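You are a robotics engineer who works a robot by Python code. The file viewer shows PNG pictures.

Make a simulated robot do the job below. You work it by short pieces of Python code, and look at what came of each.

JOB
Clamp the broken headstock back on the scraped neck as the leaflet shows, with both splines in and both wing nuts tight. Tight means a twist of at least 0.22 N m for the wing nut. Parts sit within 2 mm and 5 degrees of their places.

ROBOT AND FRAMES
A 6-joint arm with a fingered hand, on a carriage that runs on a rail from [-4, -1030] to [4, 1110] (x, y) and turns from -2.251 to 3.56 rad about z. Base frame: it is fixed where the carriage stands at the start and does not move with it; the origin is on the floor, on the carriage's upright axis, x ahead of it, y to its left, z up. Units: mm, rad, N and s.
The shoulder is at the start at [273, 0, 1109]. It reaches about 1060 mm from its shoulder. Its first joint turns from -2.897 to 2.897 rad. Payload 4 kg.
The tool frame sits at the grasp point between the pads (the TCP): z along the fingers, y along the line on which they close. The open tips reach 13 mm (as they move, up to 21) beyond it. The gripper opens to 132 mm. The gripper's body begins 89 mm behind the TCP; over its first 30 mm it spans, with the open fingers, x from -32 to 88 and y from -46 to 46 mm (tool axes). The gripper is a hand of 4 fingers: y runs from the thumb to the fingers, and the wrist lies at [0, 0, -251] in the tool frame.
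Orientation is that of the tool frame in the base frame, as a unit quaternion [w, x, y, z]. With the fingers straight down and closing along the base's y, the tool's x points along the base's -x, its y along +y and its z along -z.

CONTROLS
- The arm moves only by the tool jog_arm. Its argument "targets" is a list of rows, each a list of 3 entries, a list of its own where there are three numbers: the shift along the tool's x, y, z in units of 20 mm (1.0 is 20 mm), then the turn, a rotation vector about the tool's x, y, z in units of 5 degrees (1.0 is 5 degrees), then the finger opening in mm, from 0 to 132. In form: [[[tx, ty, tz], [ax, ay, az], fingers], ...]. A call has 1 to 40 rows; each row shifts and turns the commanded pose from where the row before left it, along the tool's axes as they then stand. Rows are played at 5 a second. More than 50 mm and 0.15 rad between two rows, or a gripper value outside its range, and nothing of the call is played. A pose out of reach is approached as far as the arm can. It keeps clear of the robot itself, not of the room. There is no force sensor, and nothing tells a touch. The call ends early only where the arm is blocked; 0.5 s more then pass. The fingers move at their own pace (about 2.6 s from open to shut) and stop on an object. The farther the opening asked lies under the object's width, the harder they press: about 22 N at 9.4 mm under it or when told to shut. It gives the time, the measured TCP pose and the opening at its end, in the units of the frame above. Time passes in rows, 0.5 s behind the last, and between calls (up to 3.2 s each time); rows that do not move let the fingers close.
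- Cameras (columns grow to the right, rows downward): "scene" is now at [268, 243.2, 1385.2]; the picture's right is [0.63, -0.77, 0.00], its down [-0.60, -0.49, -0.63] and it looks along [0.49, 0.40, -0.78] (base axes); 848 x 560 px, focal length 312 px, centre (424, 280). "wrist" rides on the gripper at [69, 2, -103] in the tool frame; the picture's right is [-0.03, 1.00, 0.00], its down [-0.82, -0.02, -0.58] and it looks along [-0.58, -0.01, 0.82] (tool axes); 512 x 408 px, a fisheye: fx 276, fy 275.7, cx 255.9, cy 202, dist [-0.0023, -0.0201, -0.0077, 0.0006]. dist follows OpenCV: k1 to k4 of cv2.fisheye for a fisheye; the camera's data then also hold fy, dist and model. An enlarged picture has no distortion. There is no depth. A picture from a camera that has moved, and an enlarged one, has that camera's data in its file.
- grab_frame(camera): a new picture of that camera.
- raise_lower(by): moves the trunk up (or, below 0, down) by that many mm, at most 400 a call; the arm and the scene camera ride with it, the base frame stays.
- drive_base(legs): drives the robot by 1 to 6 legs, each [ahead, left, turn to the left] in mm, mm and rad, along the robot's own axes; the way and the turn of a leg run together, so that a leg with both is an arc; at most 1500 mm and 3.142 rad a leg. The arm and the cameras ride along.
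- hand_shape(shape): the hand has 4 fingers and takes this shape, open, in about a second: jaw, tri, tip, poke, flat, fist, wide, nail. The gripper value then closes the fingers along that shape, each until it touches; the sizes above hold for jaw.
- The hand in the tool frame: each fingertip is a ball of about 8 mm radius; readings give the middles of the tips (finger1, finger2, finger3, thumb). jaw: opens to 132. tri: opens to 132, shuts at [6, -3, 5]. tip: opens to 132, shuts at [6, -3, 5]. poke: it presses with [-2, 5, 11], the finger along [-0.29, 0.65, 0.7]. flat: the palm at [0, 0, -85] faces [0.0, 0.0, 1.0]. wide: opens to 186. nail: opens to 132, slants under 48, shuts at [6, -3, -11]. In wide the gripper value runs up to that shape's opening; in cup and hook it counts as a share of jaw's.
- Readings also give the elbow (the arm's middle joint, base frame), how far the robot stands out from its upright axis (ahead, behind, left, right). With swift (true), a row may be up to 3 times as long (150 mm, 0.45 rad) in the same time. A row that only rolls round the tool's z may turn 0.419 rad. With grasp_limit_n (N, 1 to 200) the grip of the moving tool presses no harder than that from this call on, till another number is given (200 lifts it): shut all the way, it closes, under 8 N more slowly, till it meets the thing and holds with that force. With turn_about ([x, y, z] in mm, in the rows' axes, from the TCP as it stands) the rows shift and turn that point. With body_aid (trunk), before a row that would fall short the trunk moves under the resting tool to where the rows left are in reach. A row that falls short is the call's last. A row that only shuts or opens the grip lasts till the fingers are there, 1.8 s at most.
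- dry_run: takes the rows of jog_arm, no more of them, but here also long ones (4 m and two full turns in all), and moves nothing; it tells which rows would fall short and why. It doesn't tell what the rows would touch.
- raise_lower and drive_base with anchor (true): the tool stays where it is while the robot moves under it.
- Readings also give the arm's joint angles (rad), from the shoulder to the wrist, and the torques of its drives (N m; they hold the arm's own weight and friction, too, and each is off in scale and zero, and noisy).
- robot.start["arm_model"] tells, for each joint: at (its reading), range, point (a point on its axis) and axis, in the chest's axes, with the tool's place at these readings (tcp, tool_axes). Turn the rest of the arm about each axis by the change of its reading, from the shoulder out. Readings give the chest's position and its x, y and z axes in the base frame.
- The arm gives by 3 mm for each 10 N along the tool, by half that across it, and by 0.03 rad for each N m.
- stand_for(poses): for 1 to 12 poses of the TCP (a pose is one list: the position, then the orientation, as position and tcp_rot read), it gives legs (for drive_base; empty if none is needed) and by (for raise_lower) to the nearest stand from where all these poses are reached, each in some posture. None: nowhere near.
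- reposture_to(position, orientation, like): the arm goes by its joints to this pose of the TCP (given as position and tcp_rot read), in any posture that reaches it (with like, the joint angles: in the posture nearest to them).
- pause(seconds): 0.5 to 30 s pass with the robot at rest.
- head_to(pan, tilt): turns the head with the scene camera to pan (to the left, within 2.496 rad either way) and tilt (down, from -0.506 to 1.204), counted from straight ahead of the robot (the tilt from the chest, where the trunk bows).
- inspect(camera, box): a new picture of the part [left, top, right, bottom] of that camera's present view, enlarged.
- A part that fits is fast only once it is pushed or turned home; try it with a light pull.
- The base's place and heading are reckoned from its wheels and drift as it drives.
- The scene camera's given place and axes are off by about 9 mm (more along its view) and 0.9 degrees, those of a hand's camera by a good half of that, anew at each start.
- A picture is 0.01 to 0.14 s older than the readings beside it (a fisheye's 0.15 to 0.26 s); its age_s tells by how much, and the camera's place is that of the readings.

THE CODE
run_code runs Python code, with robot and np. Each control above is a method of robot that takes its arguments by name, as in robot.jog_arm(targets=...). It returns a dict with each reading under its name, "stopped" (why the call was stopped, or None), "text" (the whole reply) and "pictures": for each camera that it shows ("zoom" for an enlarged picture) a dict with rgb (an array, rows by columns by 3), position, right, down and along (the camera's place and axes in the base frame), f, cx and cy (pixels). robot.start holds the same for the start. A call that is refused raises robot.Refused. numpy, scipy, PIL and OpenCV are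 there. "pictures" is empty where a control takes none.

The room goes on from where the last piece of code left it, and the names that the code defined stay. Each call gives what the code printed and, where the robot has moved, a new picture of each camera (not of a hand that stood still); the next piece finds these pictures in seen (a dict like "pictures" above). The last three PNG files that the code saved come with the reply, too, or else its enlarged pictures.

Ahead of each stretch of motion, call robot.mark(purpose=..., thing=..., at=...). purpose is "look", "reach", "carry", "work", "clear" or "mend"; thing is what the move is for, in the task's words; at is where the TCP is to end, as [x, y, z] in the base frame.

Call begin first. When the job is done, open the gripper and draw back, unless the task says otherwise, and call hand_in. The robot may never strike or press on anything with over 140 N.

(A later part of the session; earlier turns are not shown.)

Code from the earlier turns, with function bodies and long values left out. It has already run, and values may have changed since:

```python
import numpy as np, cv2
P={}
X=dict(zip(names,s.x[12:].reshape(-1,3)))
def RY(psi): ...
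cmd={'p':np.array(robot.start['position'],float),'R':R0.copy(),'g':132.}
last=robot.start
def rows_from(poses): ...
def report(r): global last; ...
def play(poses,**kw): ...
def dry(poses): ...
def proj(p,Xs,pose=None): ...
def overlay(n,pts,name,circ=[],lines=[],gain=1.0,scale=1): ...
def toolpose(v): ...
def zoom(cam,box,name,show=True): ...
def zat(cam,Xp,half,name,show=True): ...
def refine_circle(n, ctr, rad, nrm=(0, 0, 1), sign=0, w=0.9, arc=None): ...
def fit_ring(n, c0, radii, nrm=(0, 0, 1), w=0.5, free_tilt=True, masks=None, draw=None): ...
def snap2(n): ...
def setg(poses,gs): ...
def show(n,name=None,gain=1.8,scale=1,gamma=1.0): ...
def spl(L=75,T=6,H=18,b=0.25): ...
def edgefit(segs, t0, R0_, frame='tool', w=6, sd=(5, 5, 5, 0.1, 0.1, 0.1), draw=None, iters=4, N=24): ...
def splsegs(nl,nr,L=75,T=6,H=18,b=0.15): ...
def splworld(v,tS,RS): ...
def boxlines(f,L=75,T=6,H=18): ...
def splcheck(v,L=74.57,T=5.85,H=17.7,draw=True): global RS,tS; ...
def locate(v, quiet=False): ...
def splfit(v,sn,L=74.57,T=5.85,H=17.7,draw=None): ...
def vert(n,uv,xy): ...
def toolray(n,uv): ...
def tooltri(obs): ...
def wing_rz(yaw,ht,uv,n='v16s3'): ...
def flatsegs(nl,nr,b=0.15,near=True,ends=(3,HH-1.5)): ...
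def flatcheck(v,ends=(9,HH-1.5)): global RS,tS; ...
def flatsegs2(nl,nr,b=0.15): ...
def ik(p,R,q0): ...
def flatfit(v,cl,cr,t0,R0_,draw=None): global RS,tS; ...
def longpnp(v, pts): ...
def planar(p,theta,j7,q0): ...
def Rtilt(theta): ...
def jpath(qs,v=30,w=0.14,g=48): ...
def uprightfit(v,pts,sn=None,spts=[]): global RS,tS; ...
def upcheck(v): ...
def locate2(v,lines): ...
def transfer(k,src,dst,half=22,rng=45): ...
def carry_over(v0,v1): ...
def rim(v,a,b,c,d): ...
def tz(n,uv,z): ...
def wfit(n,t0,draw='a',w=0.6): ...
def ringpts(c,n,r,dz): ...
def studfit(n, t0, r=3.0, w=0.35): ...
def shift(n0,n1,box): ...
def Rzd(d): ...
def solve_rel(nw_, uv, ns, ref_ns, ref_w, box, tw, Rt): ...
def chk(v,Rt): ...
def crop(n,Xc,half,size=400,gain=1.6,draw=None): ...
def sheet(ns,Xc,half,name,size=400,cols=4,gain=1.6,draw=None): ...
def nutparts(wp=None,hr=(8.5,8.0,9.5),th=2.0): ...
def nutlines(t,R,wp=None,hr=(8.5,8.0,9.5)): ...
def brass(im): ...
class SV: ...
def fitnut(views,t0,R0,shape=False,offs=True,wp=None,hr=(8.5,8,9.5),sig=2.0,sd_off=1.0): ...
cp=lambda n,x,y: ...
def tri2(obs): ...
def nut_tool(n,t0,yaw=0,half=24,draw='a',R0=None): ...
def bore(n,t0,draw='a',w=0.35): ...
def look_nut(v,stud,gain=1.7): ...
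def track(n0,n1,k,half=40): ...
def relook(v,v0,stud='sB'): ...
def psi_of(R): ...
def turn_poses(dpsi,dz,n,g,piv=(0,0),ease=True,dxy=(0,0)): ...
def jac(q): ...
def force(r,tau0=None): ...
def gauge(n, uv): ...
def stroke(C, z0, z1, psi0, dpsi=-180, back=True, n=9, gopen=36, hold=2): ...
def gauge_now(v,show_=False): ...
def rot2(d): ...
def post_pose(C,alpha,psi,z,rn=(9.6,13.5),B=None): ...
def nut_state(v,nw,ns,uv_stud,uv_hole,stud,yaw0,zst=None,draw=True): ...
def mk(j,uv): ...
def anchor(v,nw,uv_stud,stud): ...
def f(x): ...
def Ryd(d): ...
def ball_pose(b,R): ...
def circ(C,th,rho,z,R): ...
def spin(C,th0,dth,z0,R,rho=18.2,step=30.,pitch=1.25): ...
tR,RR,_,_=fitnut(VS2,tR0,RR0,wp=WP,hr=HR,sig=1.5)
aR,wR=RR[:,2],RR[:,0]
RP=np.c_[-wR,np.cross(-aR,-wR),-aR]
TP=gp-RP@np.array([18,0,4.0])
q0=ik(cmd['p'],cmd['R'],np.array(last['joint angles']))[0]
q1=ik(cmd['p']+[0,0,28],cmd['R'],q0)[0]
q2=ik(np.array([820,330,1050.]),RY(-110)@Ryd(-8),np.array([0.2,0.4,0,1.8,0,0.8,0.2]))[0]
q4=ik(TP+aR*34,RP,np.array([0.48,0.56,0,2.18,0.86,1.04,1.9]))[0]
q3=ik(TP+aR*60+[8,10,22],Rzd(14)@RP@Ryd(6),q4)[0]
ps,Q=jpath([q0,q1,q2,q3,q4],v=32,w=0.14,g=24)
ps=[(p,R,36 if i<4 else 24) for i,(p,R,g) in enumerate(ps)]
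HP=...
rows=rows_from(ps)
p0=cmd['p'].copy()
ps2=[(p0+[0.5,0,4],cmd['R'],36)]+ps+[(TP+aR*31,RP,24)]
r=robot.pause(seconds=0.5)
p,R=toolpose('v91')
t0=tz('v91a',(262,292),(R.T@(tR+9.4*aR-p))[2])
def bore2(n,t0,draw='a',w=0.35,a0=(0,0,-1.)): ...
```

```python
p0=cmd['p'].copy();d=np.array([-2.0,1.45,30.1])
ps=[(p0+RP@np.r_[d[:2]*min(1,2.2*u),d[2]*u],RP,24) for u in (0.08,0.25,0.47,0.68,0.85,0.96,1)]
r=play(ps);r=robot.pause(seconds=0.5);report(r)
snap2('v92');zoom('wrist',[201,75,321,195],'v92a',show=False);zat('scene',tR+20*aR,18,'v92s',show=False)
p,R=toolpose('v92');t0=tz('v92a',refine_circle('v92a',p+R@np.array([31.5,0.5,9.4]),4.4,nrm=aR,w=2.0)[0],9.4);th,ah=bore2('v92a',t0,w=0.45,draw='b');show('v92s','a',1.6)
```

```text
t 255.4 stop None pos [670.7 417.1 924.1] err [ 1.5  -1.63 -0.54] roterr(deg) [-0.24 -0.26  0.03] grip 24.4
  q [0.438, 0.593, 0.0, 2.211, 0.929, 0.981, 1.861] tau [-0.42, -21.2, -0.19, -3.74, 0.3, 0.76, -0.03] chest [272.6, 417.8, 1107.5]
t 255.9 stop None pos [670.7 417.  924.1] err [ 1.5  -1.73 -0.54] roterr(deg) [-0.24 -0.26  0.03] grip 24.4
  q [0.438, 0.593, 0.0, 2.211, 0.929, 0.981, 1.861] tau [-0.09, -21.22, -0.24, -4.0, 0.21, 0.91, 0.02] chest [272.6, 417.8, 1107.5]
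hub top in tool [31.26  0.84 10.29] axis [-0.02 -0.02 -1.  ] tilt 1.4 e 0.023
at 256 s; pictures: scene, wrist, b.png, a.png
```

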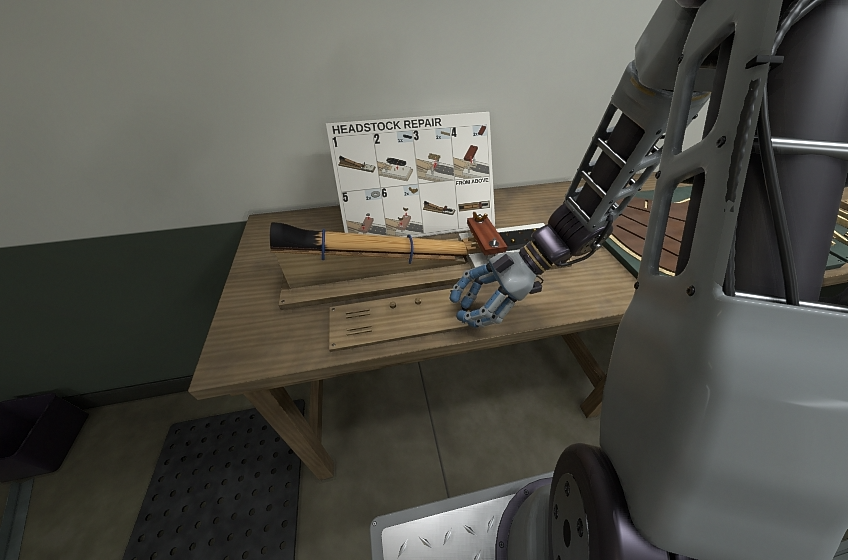

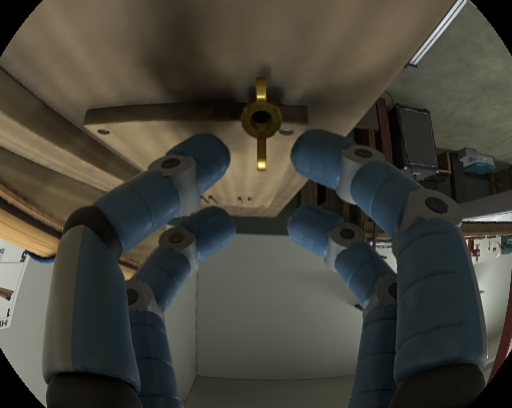

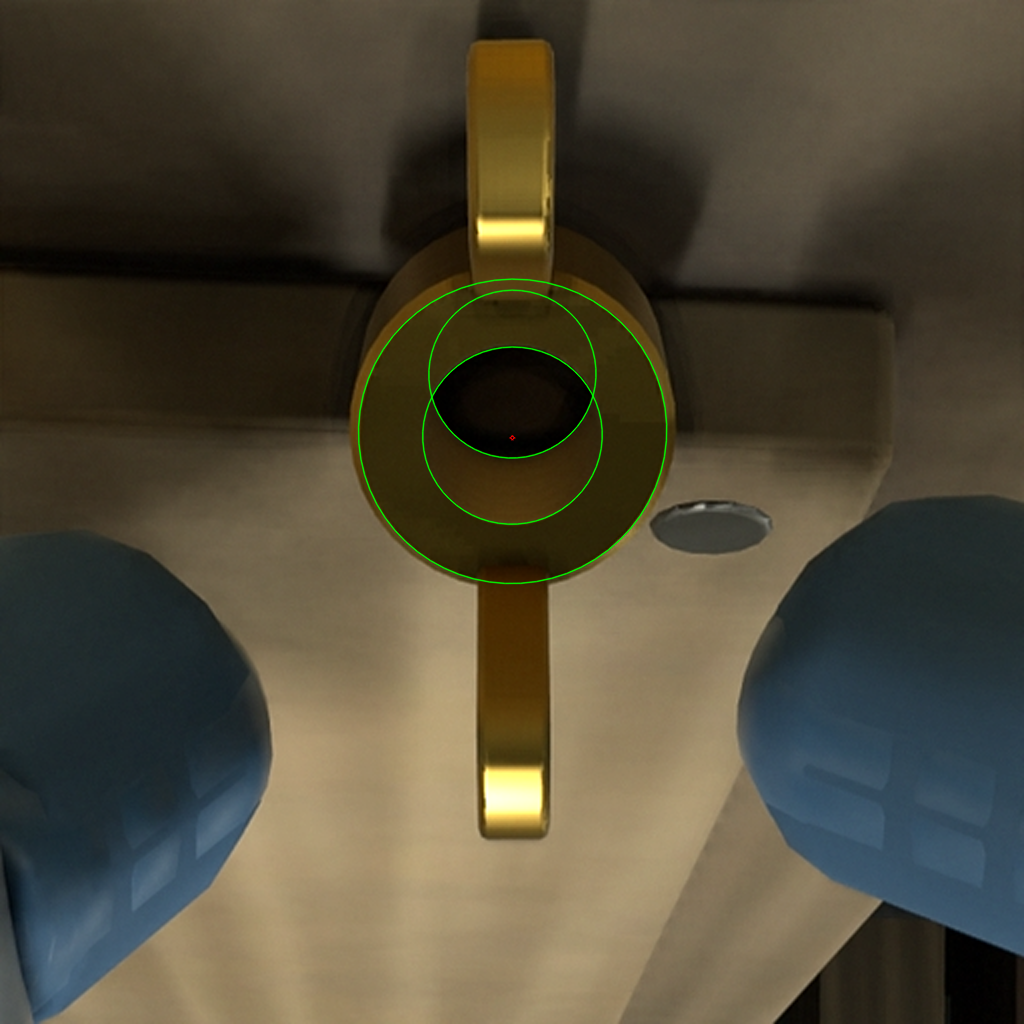

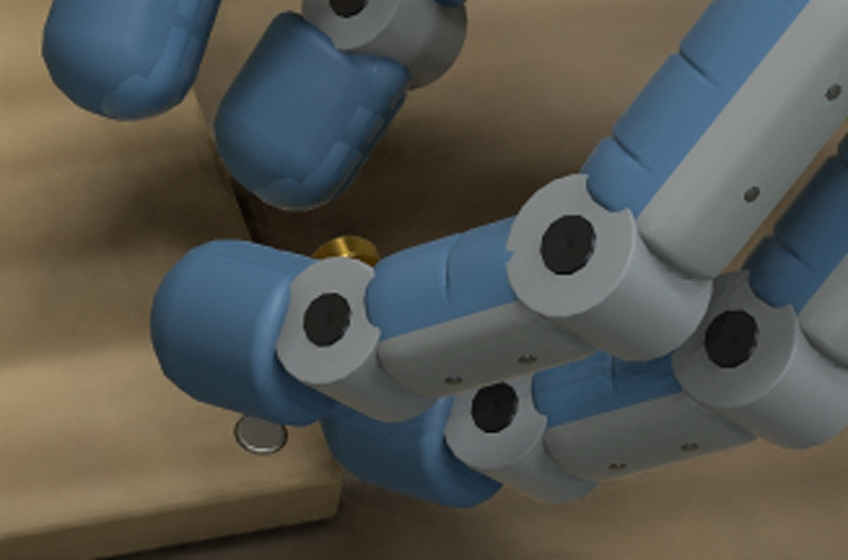

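```python
r=play([(cmd['p'],RP,0)],grasp_limit_n=18);print(r['fingertips'])
snap2('v93');zoom('wrist',[201,75,321,195],'v93a',show=False);show('v93a','c',1.8)
f=np.array(r['fingertips'])
robot.mark(purpose='carry',thing='wing nut',at=[826,293,990])
p0=cmd['p'].copy();u=np.array([0,-0.4,0.92]);r=play([(p0+u*s,RP,0) for s in (2,6,12,18)]);print(r['fingertips'])
snap2('v94');zoom('wrist',[201,75,321,195],'v94a',show=False);zat('scene',tR+20*aR+[0,0,10],18,'v94s',show=False)
show('v94a','b',2.0,2);show('v94s','a',1.6)
```

```text
t 257.4 stop None pos [670.8 417.  924.1] err [ 1.6  -1.73 -0.54] roterr(deg) [-0.24 -0.26  0.03] grip 0.5
  q [0.438, 0.593, 0.0, 2.211, 0.929, 0.981, 1.861] tau [-0.32, -20.62, -0.12, -3.93, 0.28, 0.86, -0.04] chest [272.6, 417.8, 1107.4]
[[18.0, 7.0, 4.9], [-17.5, 5.5, 3.8], [-18.6, -5.1, 3.3], [17.2, -8.0, 5.5]]
t 258.6 stop None pos [671.8 410.2 940.8] err [ 2.6  -1.33 -0.4 ] roterr(deg) [-0.24 -0.41 -0.03] grip 0.9
  q [0.45, 0.557, 0.0, 2.204, 0.895, 1.012, 1.899] tau [-0.08, -20.25, -0.18, -4.57, 0.19, 0.93, 0.04] chest [272.7, 417.8, 1107.4]
[[18.6, 6.5, 5.2], [-17.5, 5.5, 3.8], [-18.0, -4.1, 5.0], [19.0, -7.1, 4.4]]
at 259 s; pictures: scene, wrist, c.png, b.png, a.png
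```

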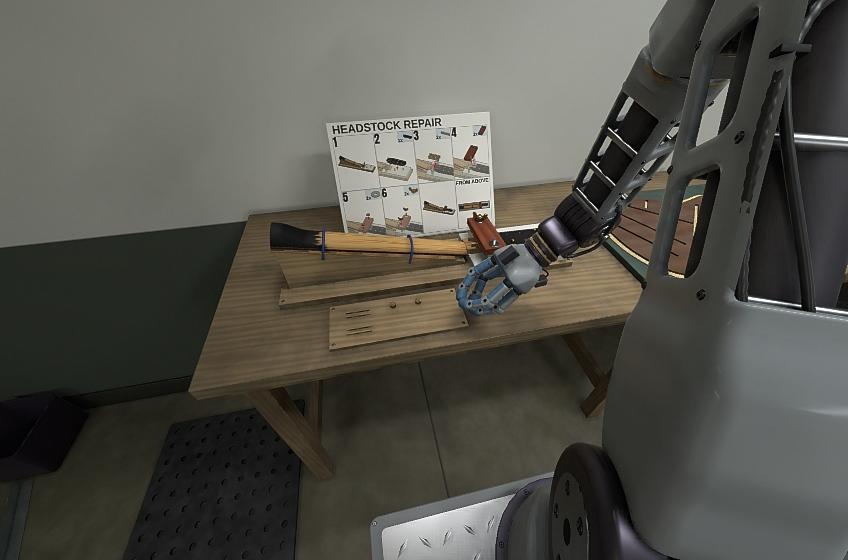

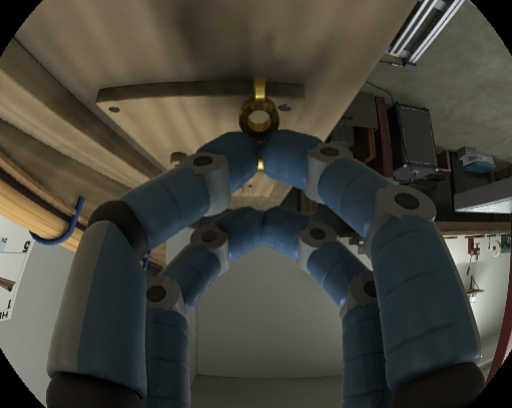

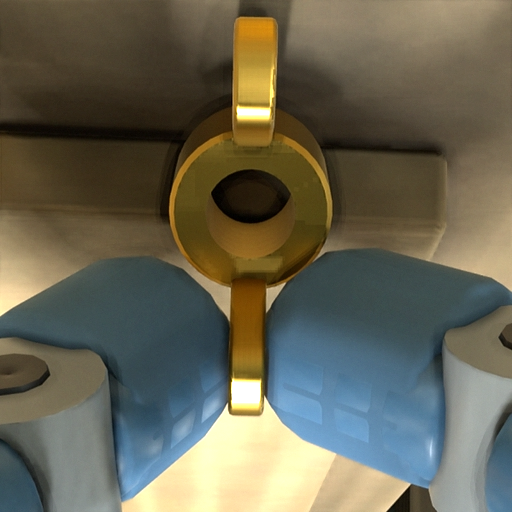

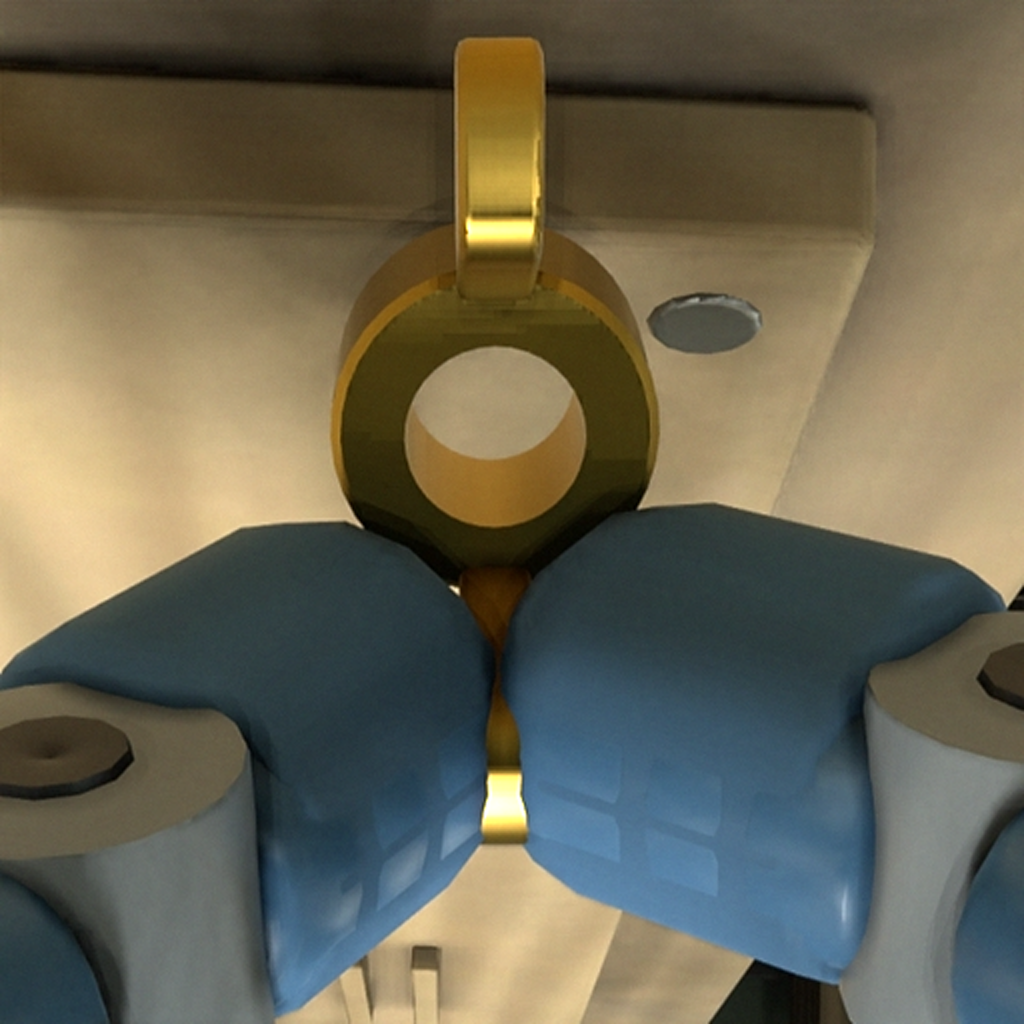

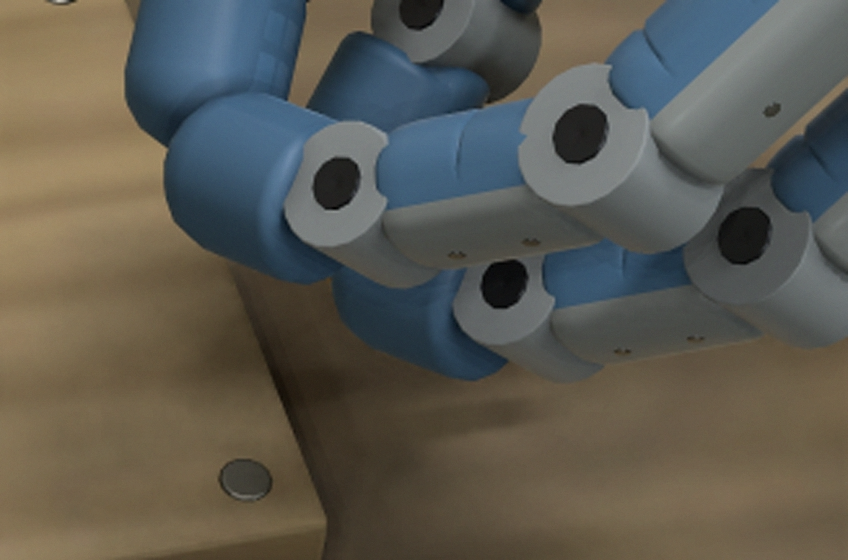

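```python
th,ah=bore2('v94a',tz('v94a',(248,218),10.3),w=0.45,draw=None)
nb=th-9.5*ah;print('base',nb)
RF=RY(-50);TF=X['sF']+[0,0,5.5]-RF@nb+[0.3,-0.2,0];print(TF)
q0=ik(cmd['p'],cmd['R'],np.array(last['joint angles']))[0]
q1=ik(np.array([690,392,985.]),Rzd(22)@RP@Ryd(10),q0)[0]
q2=ik(np.array([790,325,1032.]),RY(-120)@Ryd(-4),np.array([0.2,0.4,0,1.8,0,0.8,0.3]))[0]
q3=ik(TF+[0,0,20],RY(-54),np.array([0.2,0.4,0,1.8,0,0.8,-0.9]))[0]
q4=ik(TF+[0,0,4],RF,q3)[0]
ps,Q=jpath([q0,q1,q2,q3,q4],v=26,w=0.14,g=0);ps[-1]=(TF+[0,0,4],RF,0);ps+=[(TF+[0,0,1.3],RF,0),(TF,RF,0)]
HP2=np.r_[HP*[1,0.6,1],[nb+[8,0,0],nb+[18,0,-6]]]
for (p,R,g),q in zip(ps,list(Q)+[Q[-1]]*2):
    A=p+HP2@R.T;over=(A[:,0]>780)&(A[:,1]>270)&(A[:,1]<350)
    print(p.round(),q.round(2),'low',A[:,2].min().round(),'over bar',A[over,2].min().round() if over.any() else '-')
rows=rows_from(ps);print(max(np.linalg.norm(r_[1]) for r_ in rows)*np.radians(5));dry(ps)
```

```text
hub top in tool [31.58  0.27  9.  ] axis [-0.02  0.01 -1.  ] tilt 1.2 e 0.023
base [31.75  0.17 18.5 ]
[ 827.01  287.34 1004.48]
[672. 411. 946.] [0.44 0.55 0.   2.18 0.85 1.03 1.92] low 902.0 over bar -
[677. 408. 958.] [0.41 0.54 0.   2.13 0.77 1.07 1.95] low 914.0 over bar -
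[684. 401. 973.] [0.38 0.51 0.   2.06 0.65 1.11 1.99] low 931.0 over bar -
[690. 392. 985.] [0.35 0.5  0.   2.   0.54 1.14 2.02] low 945.0 over bar -
[694. 384. 989.] [0.32 0.48 0.   1.97 0.45 1.14 2.  ] low 951.0 over bar -
[698. 376. 991.] [0.29 0.47 0.   1.95 0.37 1.13 1.95] low 956.0 over bar -
[703. 369. 994.] [0.27 0.47 0.   1.93 0.31 1.12 1.89] low 960.0 over bar 1038.0
[709. 362. 996.] [0.26 0.46 0.   1.92 0.26 1.1  1.81] low 964.0 over bar 1044.0
[715. 356. 998.] [0.24 0.45 0.   1.91 0.21 1.09 1.73] low 968.0 over bar 1052.0
[ 721.  351. 1000.] [0.23 0.45 0.   1.9  0.16 1.07 1.64] low 971.0 over bar 1059.0
[ 727.  347. 1003.] [0.21 0.44 0.   1.89 0.12 1.06 1.55] low 975.0 over bar 1065.0
[ 733.  343. 1005.] [0.2  0.44 0.   1.88 0.09 1.04 1.45] low 979.0 over bar 1070.0
[ 740.  339. 1007.] [0.19 0.43 0.   1.88 0.06 1.02 1.35] low 982.0 over bar 986.0
[ 746.  336. 1010.] [0.18 0.43 0.   1.87 0.03 1.01 1.24] low 986.0 over bar 986.0
[ 752.  334. 1012.] [0.17 0.43 0.   1.86 0.   0.99 1.13] low 989.0 over bar 989.0
[ 759.  332. 1015.] [ 0.17  0.42  0.    1.86 -0.02  0.98  1.02] low 992.0 over bar 992.0
[ 765.  330. 1018.] [ 0.16  0.42  0.    1.85 -0.04  0.97  0.9 ] low 996.0 over bar 996.0
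[ 772.  328. 1021.] [ 0.15  0.42  0.    1.84 -0.06  0.96  0.79] low 999.0 over bar 1005.0
[ 778.  327. 1025.] [ 0.15  0.42  0.    1.83 -0.07  0.95  0.66] low 1003.0 over bar 1009.0
[ 785.  326. 1028.] [ 0.15  0.42  0.    1.82 -0.08  0.94  0.53] low 1007.0 over bar 1013.0
[ 791.  325. 1033.] [ 0.15  0.42  0.    1.81 -0.08  0.94  0.4 ] low 1012.0 over bar 1018.0
[ 798.  322. 1037.] [ 0.15  0.42  0.    1.79 -0.08  0.94  0.26] low 1016.0 over bar 1022.0
[ 804.  318. 1040.] [ 0.16  0.42  0.    1.77 -0.07  0.94  0.11] low 1019.0 over bar 1025.0
[ 810.  312. 1042.] [ 0.17  0.43  0.    1.76 -0.05  0.94 -0.05] low 1022.0 over bar 1028.0
[ 816.  306. 1043.] [ 0.19  0.44  0.    1.74 -0.04  0.95 -0.2 ] low 1023.0 over bar 1023.0
[ 821.  300. 1043.] [ 0.2   0.45  0.    1.72 -0.03  0.95 -0.36] low 1023.0 over bar 1023.0
[ 824.  294. 1040.] [ 0.22  0.46  0.    1.71 -0.02  0.95 -0.52] low 1021.0 over bar 1021.0
[ 827.  290. 1036.] [ 0.23  0.48  0.    1.7  -0.01  0.95 -0.67] low 1017.0 over bar 1017.0
[ 827.  287. 1028.] [ 0.23  0.5   0.    1.69 -0.    0.95 -0.81] low 1009.0 over bar 1009.0
[ 827.  287. 1017.] [ 0.23  0.51  0.    1.7  -0.    0.94 -0.9 ] low 998.0 over bar 998.0
[ 827.  287. 1008.] [ 0.23  0.52  0.    1.71 -0.    0.92 -0.93] low 990.0 over bar 990.0
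[ 827.  287. 1006.] [ 0.23  0.52  0.    1.71 -0.    0.92 -0.93] low 987.0 over bar 987.0
[ 827.  287. 1004.] [ 0.23  0.52  0.    1.71 -0.    0.92 -0.93] low 986.0 over bar 986.0
0.13541415356533948
33 rows: every row is in reach
fingertips at the last pose, as now bent (base frame): [[821.0, 305.0, 999.0], [844.0, 277.0, 1000.0], [836.0, 271.0, 1000.0], [810.0, 297.0, 1000.0]]
at 259 s; pictures: scene, wrist
```

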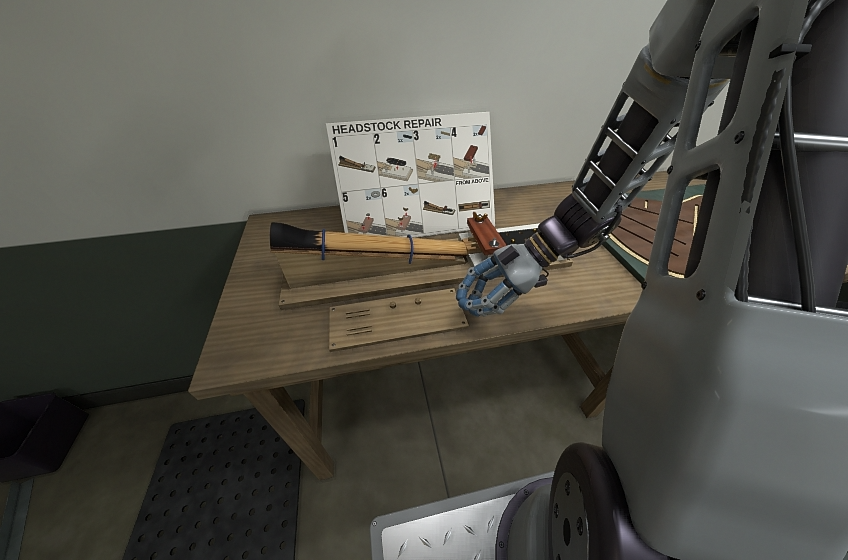

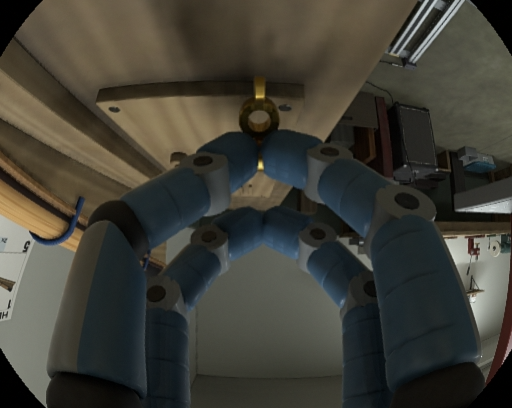

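```python
r=play(ps);r=robot.pause(seconds=0.5);report(r);TAUF=np.array(r['joint torques'])
def lookF(v,draw=True):
    snap2(v);zoom('wrist',[221,68,301,148],v+'a',show=False);zat('scene',X['sF']+[0,0,4],12,v+'s',show=False)
    show(v+'a','b',2.0,2);show(v+'s','a',1.6)
lookF('v95')
```

```text
t 265.7 stop None pos [ 827.9  287.1 1003. ] err [ 0.89 -0.24 -1.48] roterr(deg) [-0.1  -0.21 -0.16] grip 1.0
  q [0.23, 0.529, 0.0, 1.709, -0.003, 0.901, -0.923] tau [-0.35, -24.29, -0.1, -7.99, -0.03, 0.05, 0.06] chest [272.6, 417.8, 1107.5]
t 266.2 stop None pos [ 827.9  287.1 1003.2] err [ 0.89 -0.24 -1.28] roterr(deg) [-0.1  -0.21 -0.16] grip 1.0
  q [0.23, 0.527, 0.0, 1.709, -0.003, 0.901, -0.923] tau [0.05, -24.08, -0.26, -8.16, -0.04, 0.05, 0.02] chest [272.6, 417.8, 1107.5]
at 266 s; pictures: scene, wrist, b.png, a.png
```

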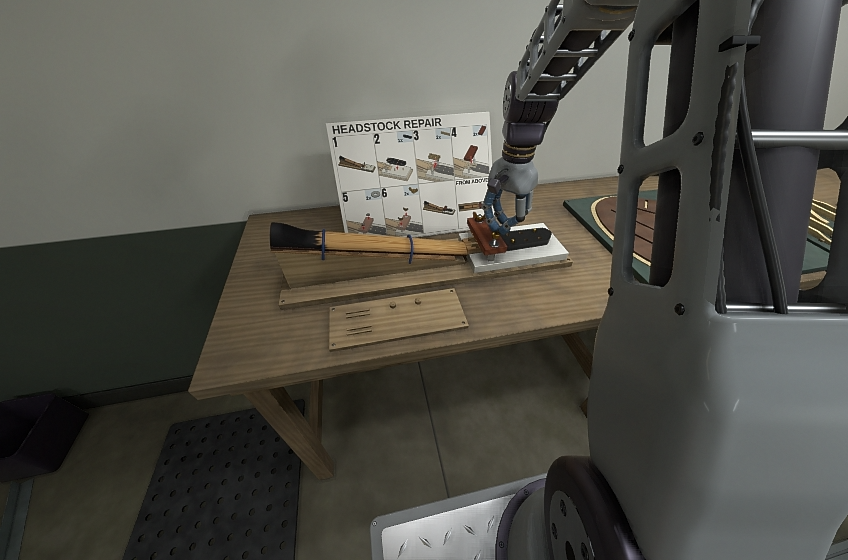

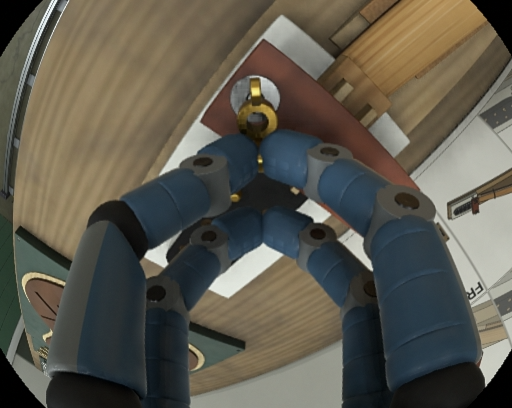

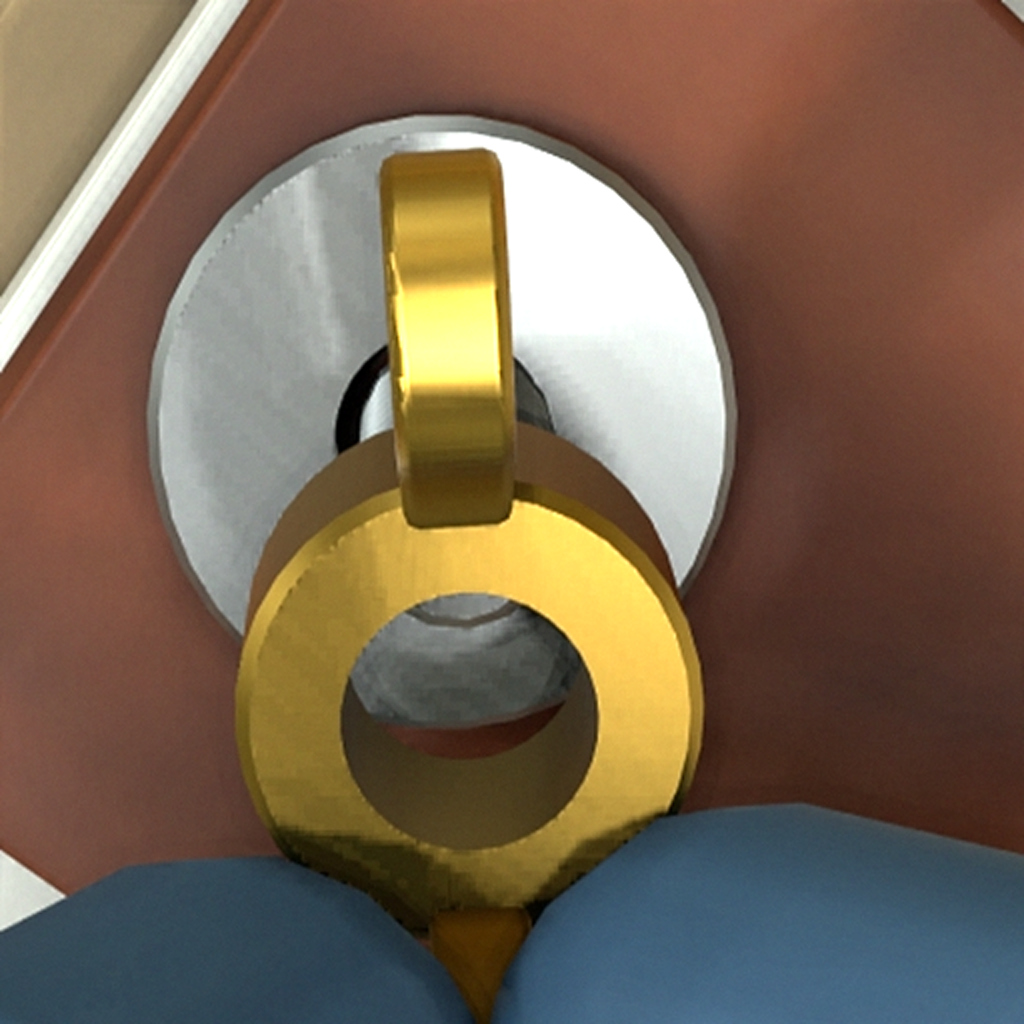

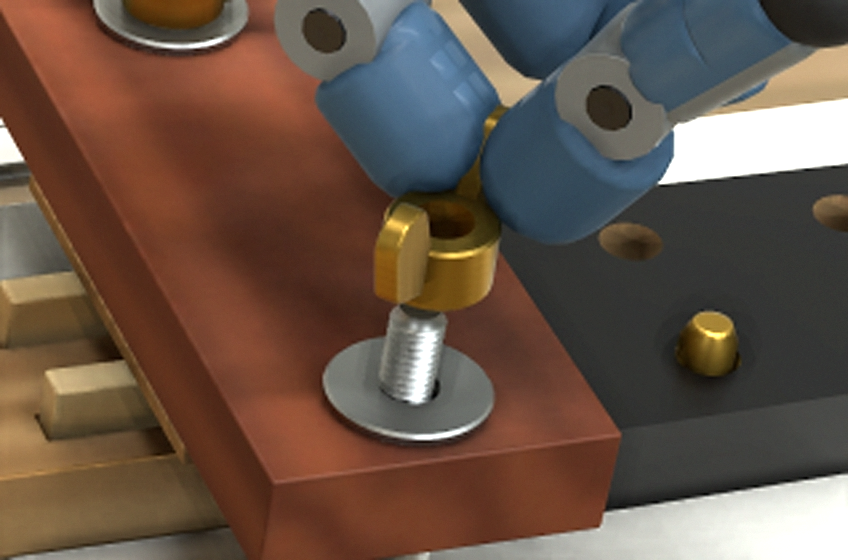

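```python
th,ah=bore2('v95a',tz('v95a',(235,361),9.5),w=0.4,draw=None);nb=th-9.5*ah
p,R=toolpose('v95');zs=p[2]-X['sF'][2]
for z in (zs-1,zs,zs+1): print(round(z,1),'stud from rim',tz('v95a',(232,308),z)+[3,0,0],'washer',tz('v95a',(221.5,213),z+13))
st=tz('v95a',(232,308),zs)+[3,0,0];print('nut base',nb,'stud-nut in base',R@(st-nb))
uh=refine_circle('v95s',vert('v95s',(443,219),X['sF'][:2]),4.4,w=0.8)[0];print(uh,vert('v95s',uh,X['sF'][:2]))
hb=X['sF']+R@(th-st);print('pred',hb,proj(P['v95s'],hb),proj(P['v95s'],X['sF']))
overlay('v95s',[],'a',[(hb,4.4,R@ah),(hb-9.5*R@ah,8,R@ah),(X['sF'],3)],gain=1.6,scale=2)
```

```text
hub top in tool [30.68 -0.49  9.73] axis [ 0.01  0.01 -1.  ] tilt 1.0 e 0.02
21.7 stud from rim [33.77 -0.61 21.71] washer [34.45 -1.29 34.71]
22.7 stud from rim [33.47 -0.61 22.71] washer [34.21 -1.3  35.71]
23.7 stud from rim [33.17 -0.61 23.71] washer [33.96 -1.3  36.71]
nut base [30.59 -0.63 19.23] stud-nut in base [-1.81  2.21 -3.5 ]
(np.float64(440.5221881999473), np.float64(219.36104392151333)) [806.19 311.52 995.59]
pred [808.25 309.94 993.48] [[443.36 221.79]] [[419.43 307.36]]
at 266 s; pictures: a.png
```

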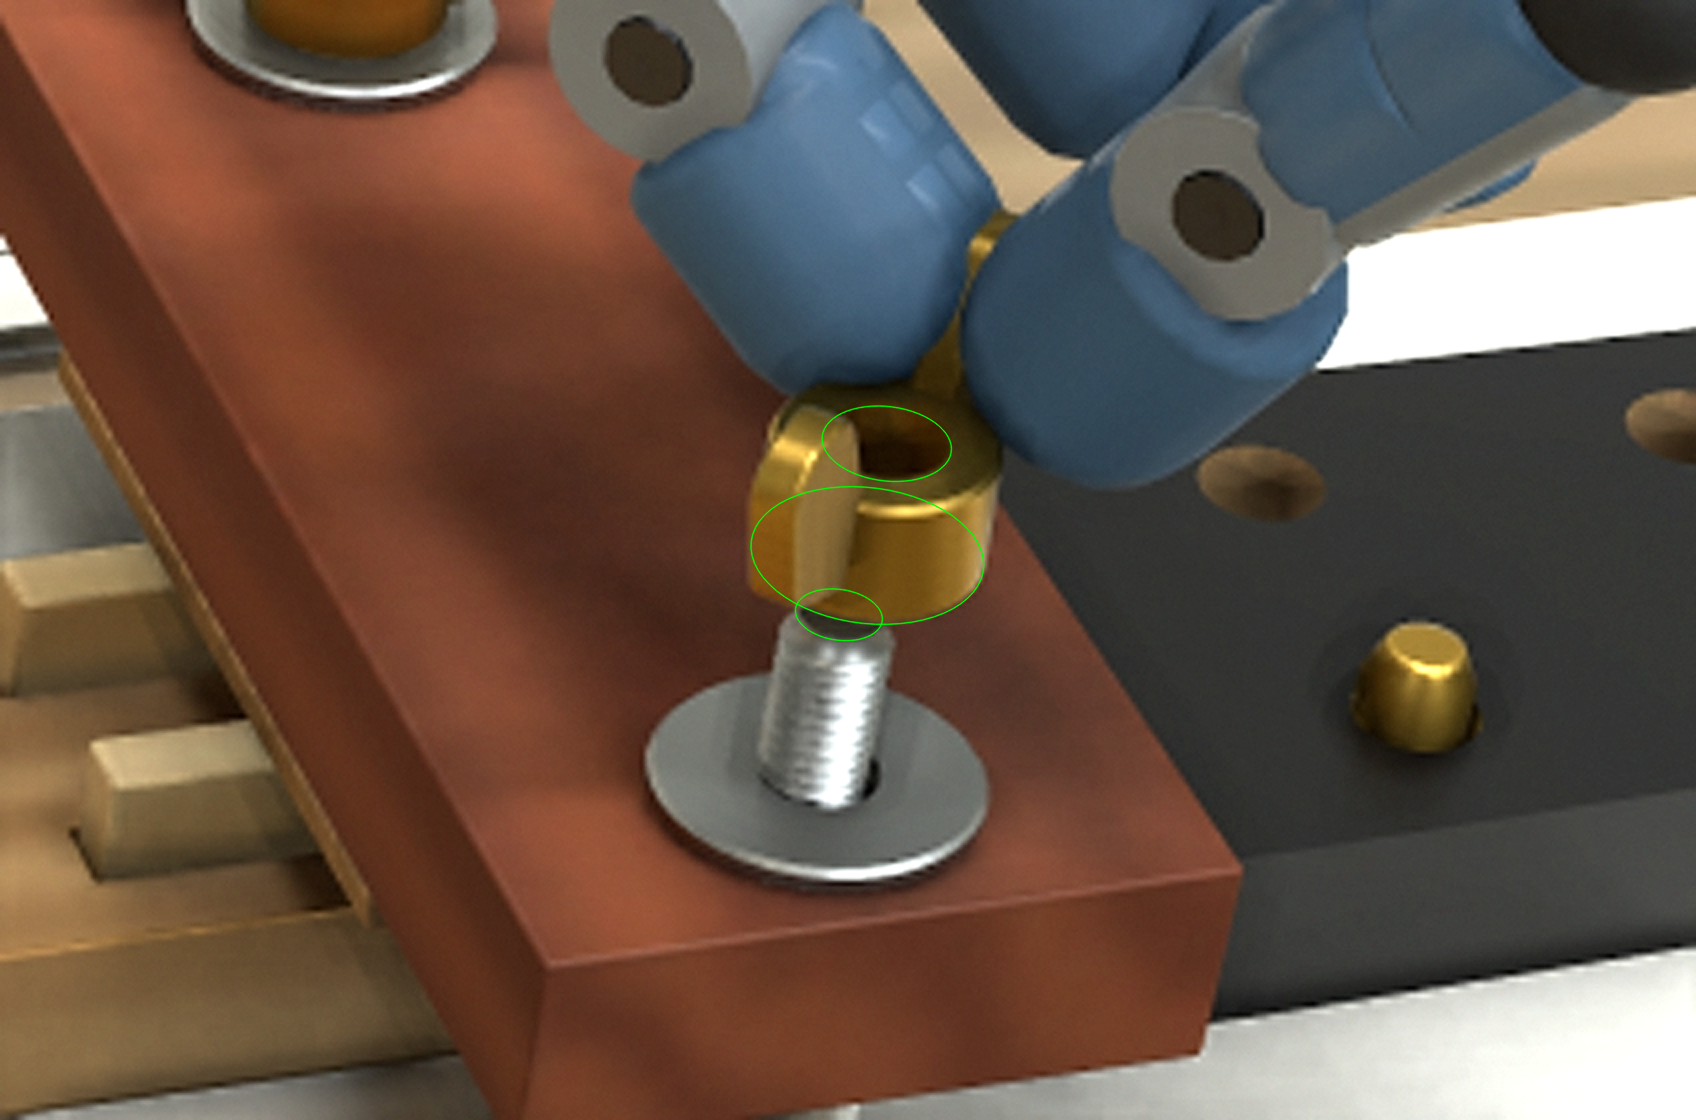

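```python
p0=cmd['p'].copy();d=np.array([-1.7,2.0,0])
r=play([(p0+d*0.5+[0,0,-0.5],RF,0),(p0+d+[0,0,-1.5],RF,0),(p0+d+[0,0,-2.5],RF,0),(p0+d+[0,0,-3.1],RF,0)]);r=robot.pause(seconds=0.5);report(r)
lookF('v96');th,ah=bore2('v96a',th,w=0.4,draw=None);nb=th-9.5*ah;print(nb)
```

```text
t 267.5 stop None pos [ 828.4  288.5 1000.3] err [ 3.09 -0.84 -1.08] roterr(deg) [-0.1  -0.21 -0.16] grip 1.0
  q [0.227, 0.529, 0.0, 1.716, -0.003, 0.894, -0.92] tau [-0.04, -24.18, -0.11, -8.17, -0.03, 0.03, -0.02] chest [272.6, 417.8, 1107.5]
t 268.0 stop None pos [ 828.4  288.5 1000.4] err [ 3.09 -0.84 -0.98] roterr(deg) [-0.1  -0.21 -0.16] grip 1.0
  q [0.227, 0.529, 0.0, 1.716, -0.003, 0.894, -0.92] tau [-0.24, -23.87, -0.03, -8.26, -0.03, 0.08, -0.01] chest [272.6, 417.8, 1107.5]
hub top in tool [31.08 -0.21  9.45] axis [-0.    0.02 -1.  ] tilt 1.0 e 0.02
[31.09 -0.38 18.95]
at 268 s; pictures: scene, wrist, b.png, a.png
```

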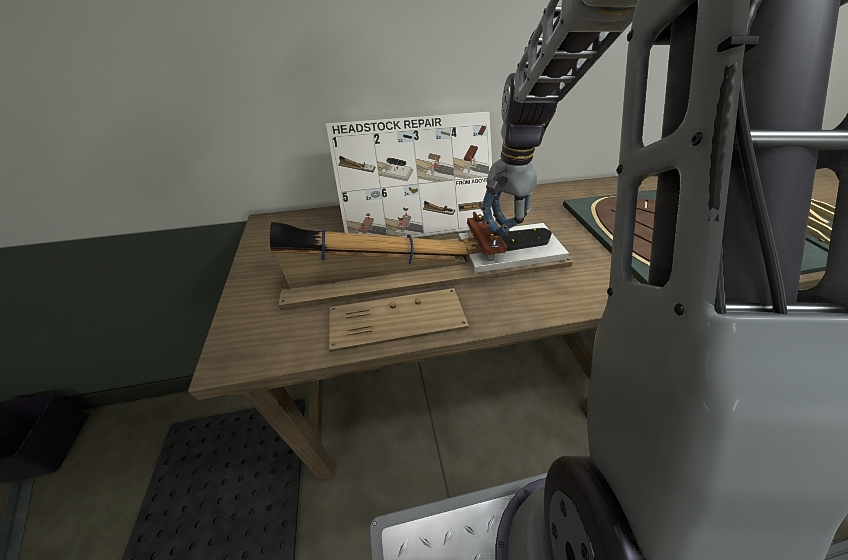

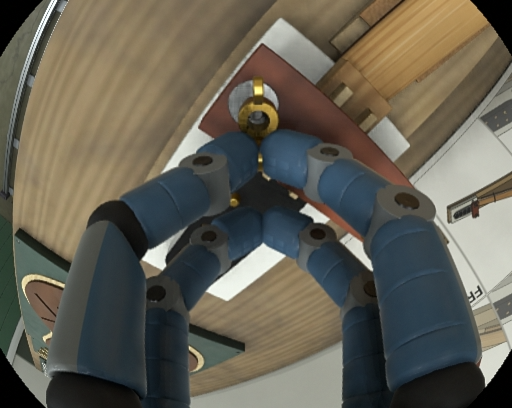

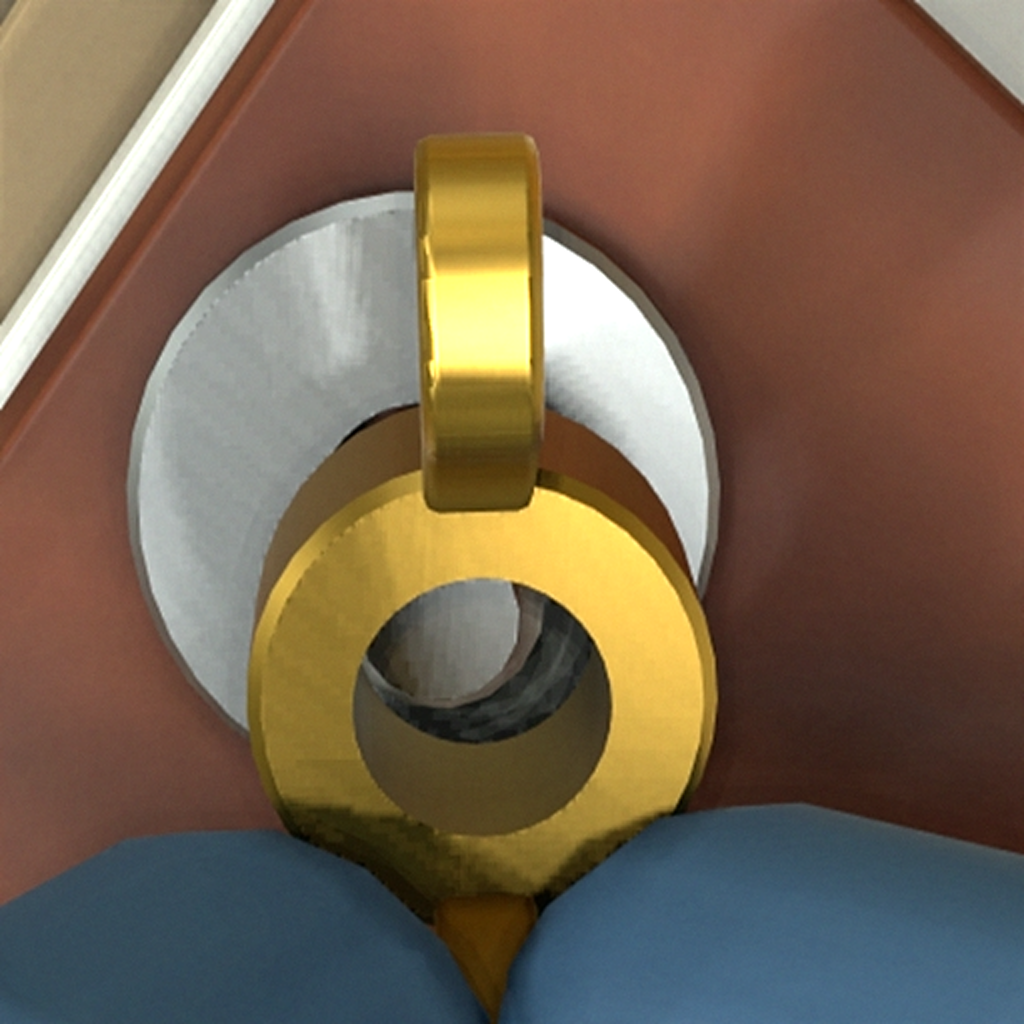

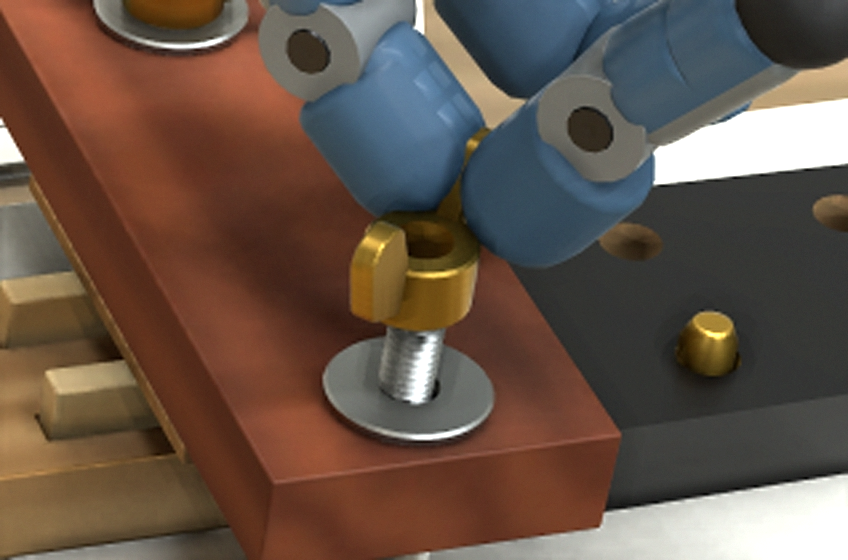

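```python
p0=cmd['p'].copy();d=RF@np.array([0,-1.15,0])
r=play([(p0+d,RF,0),(p0+d+[0,0,-0.5],RF,0),(p0+d+[0,0,-1.5],RF,0),(p0+d+[0,0,-2.6],RF,0),(p0+d+[0,0,-3.6],RF,0)]);r=robot.pause(seconds=0.5);report(r);print(force(r,TAUF).round(2))
lookF('v97');th,ah=bore2('v97a',th,w=0.4,draw=None);nb=th-9.5*ah;print(nb)
```

```text
t 269.5 stop None pos [824.7 288.5 997.6] err [ 0.27 -0.1  -0.18] roterr(deg) [-0.1  -0.21 -0.16] grip 1.0
  q [0.23, 0.529, 0.0, 1.724, -0.003, 0.883, -0.923] tau [0.34, -24.0, -0.21, -7.37, -0.24, 0.26, -0.01] chest [272.7, 417.8, 1107.4]
t 270.0 stop None pos [824.6 288.4 997.6] err [ 0.17 -0.2  -0.18] roterr(deg) [-0.1  -0.21 -0.31] grip 1.0
  q [0.232, 0.529, 0.0, 1.724, -0.002, 0.883, -0.923] tau [0.51, -23.52, -0.2, -7.64, -0.3, 0.33, -0.02] chest [272.7, 417.8, 1107.4]
[-1.27 -0.77 -0.5   0.05]
hub top in tool [30.91  0.14  9.21] axis [-0.02  0.01 -1.  ] tilt 1.3 e 0.039
[31.12  0.07 18.7 ]
at 270 s; pictures: scene, wrist, b.png, a.png
```

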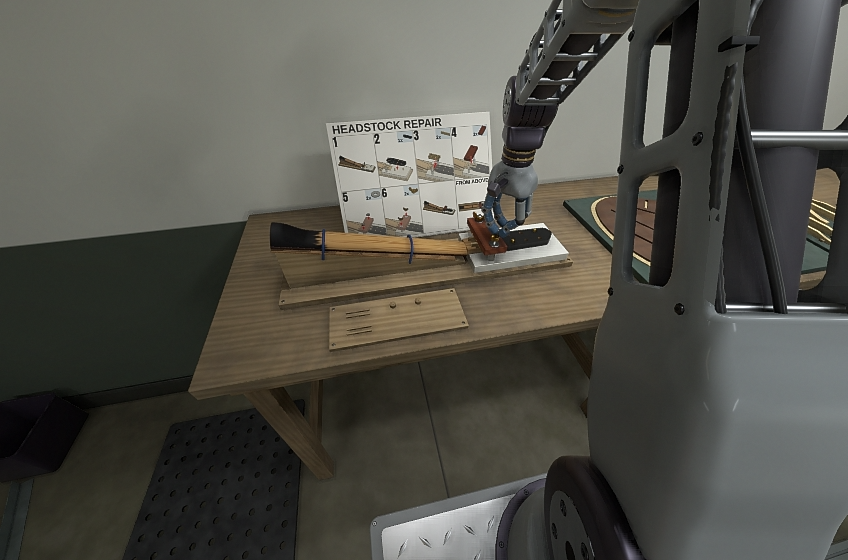

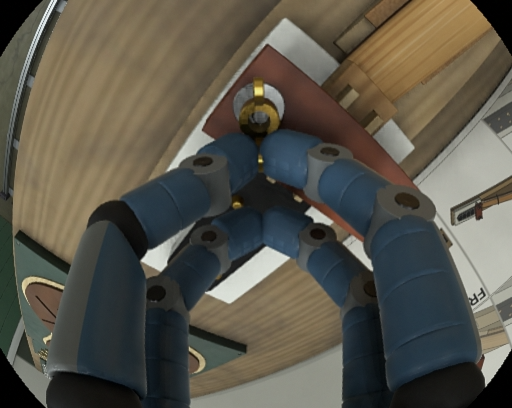

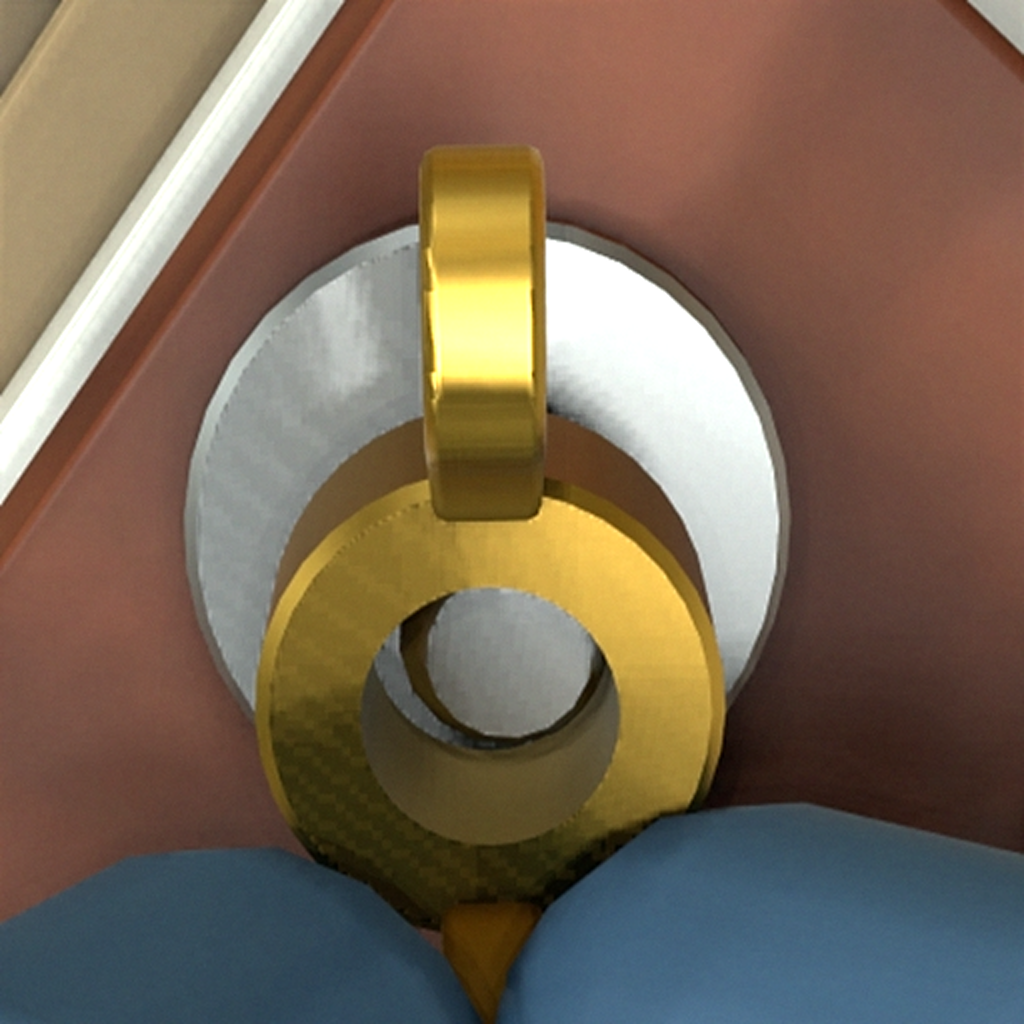

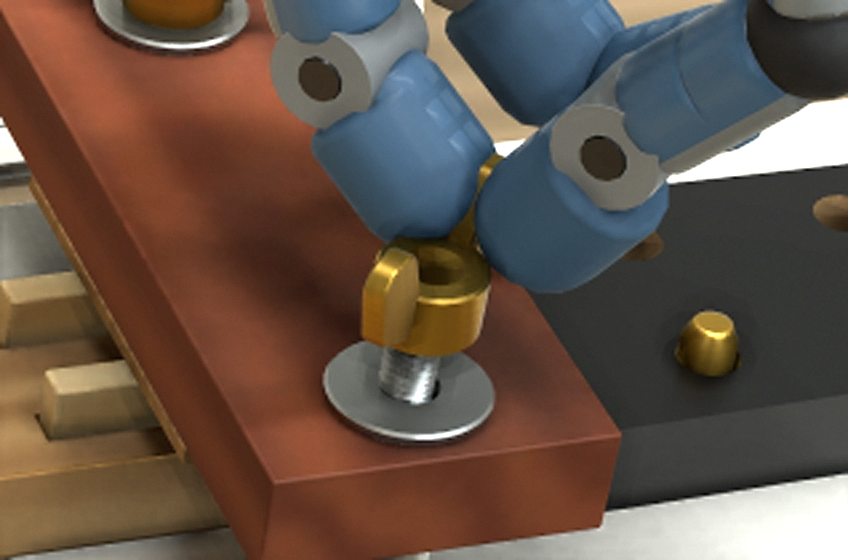

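```python
p0=cmd['p'].copy();d=RF@np.array([-0.1,0.7,0])
r=play([(p0+d+[0,0,-z],RF,0) for z in (0.2,1,2.2,3.6,5,6.2,7.2,7.9)]);r=robot.pause(seconds=0.5);report(r);print(force(r,TAUF).round(2))
lookF('v98')
```

```text
t 272.1 stop None pos [826.5 287.8 989.6] err [ 1.47 -1.18 -0.28] roterr(deg) [-0.1  -0.21 -0.16] grip 0.9
  q [0.23, 0.539, 0.0, 1.73, -0.003, 0.867, -0.922] tau [-0.17, -23.45, -0.03, -6.16, -0.02, 0.8, 0.01] chest [272.7, 417.7, 1107.4]
t 272.6 stop None pos [826.5 287.8 989.6] err [ 1.47 -1.18 -0.28] roterr(deg) [-0.1  -0.21 -0.31] grip 0.9
  q [0.23, 0.539, 0.0, 1.73, -0.003, 0.867, -0.922] tau [-0.62, -23.61, -0.1, -6.53, 0.02, 0.8, -0.03] chest [272.7, 417.7, 1107.4]
[-2.76  1.46 -0.41  0.07]
at 273 s; pictures: scene, wrist, b.png, a.png
```

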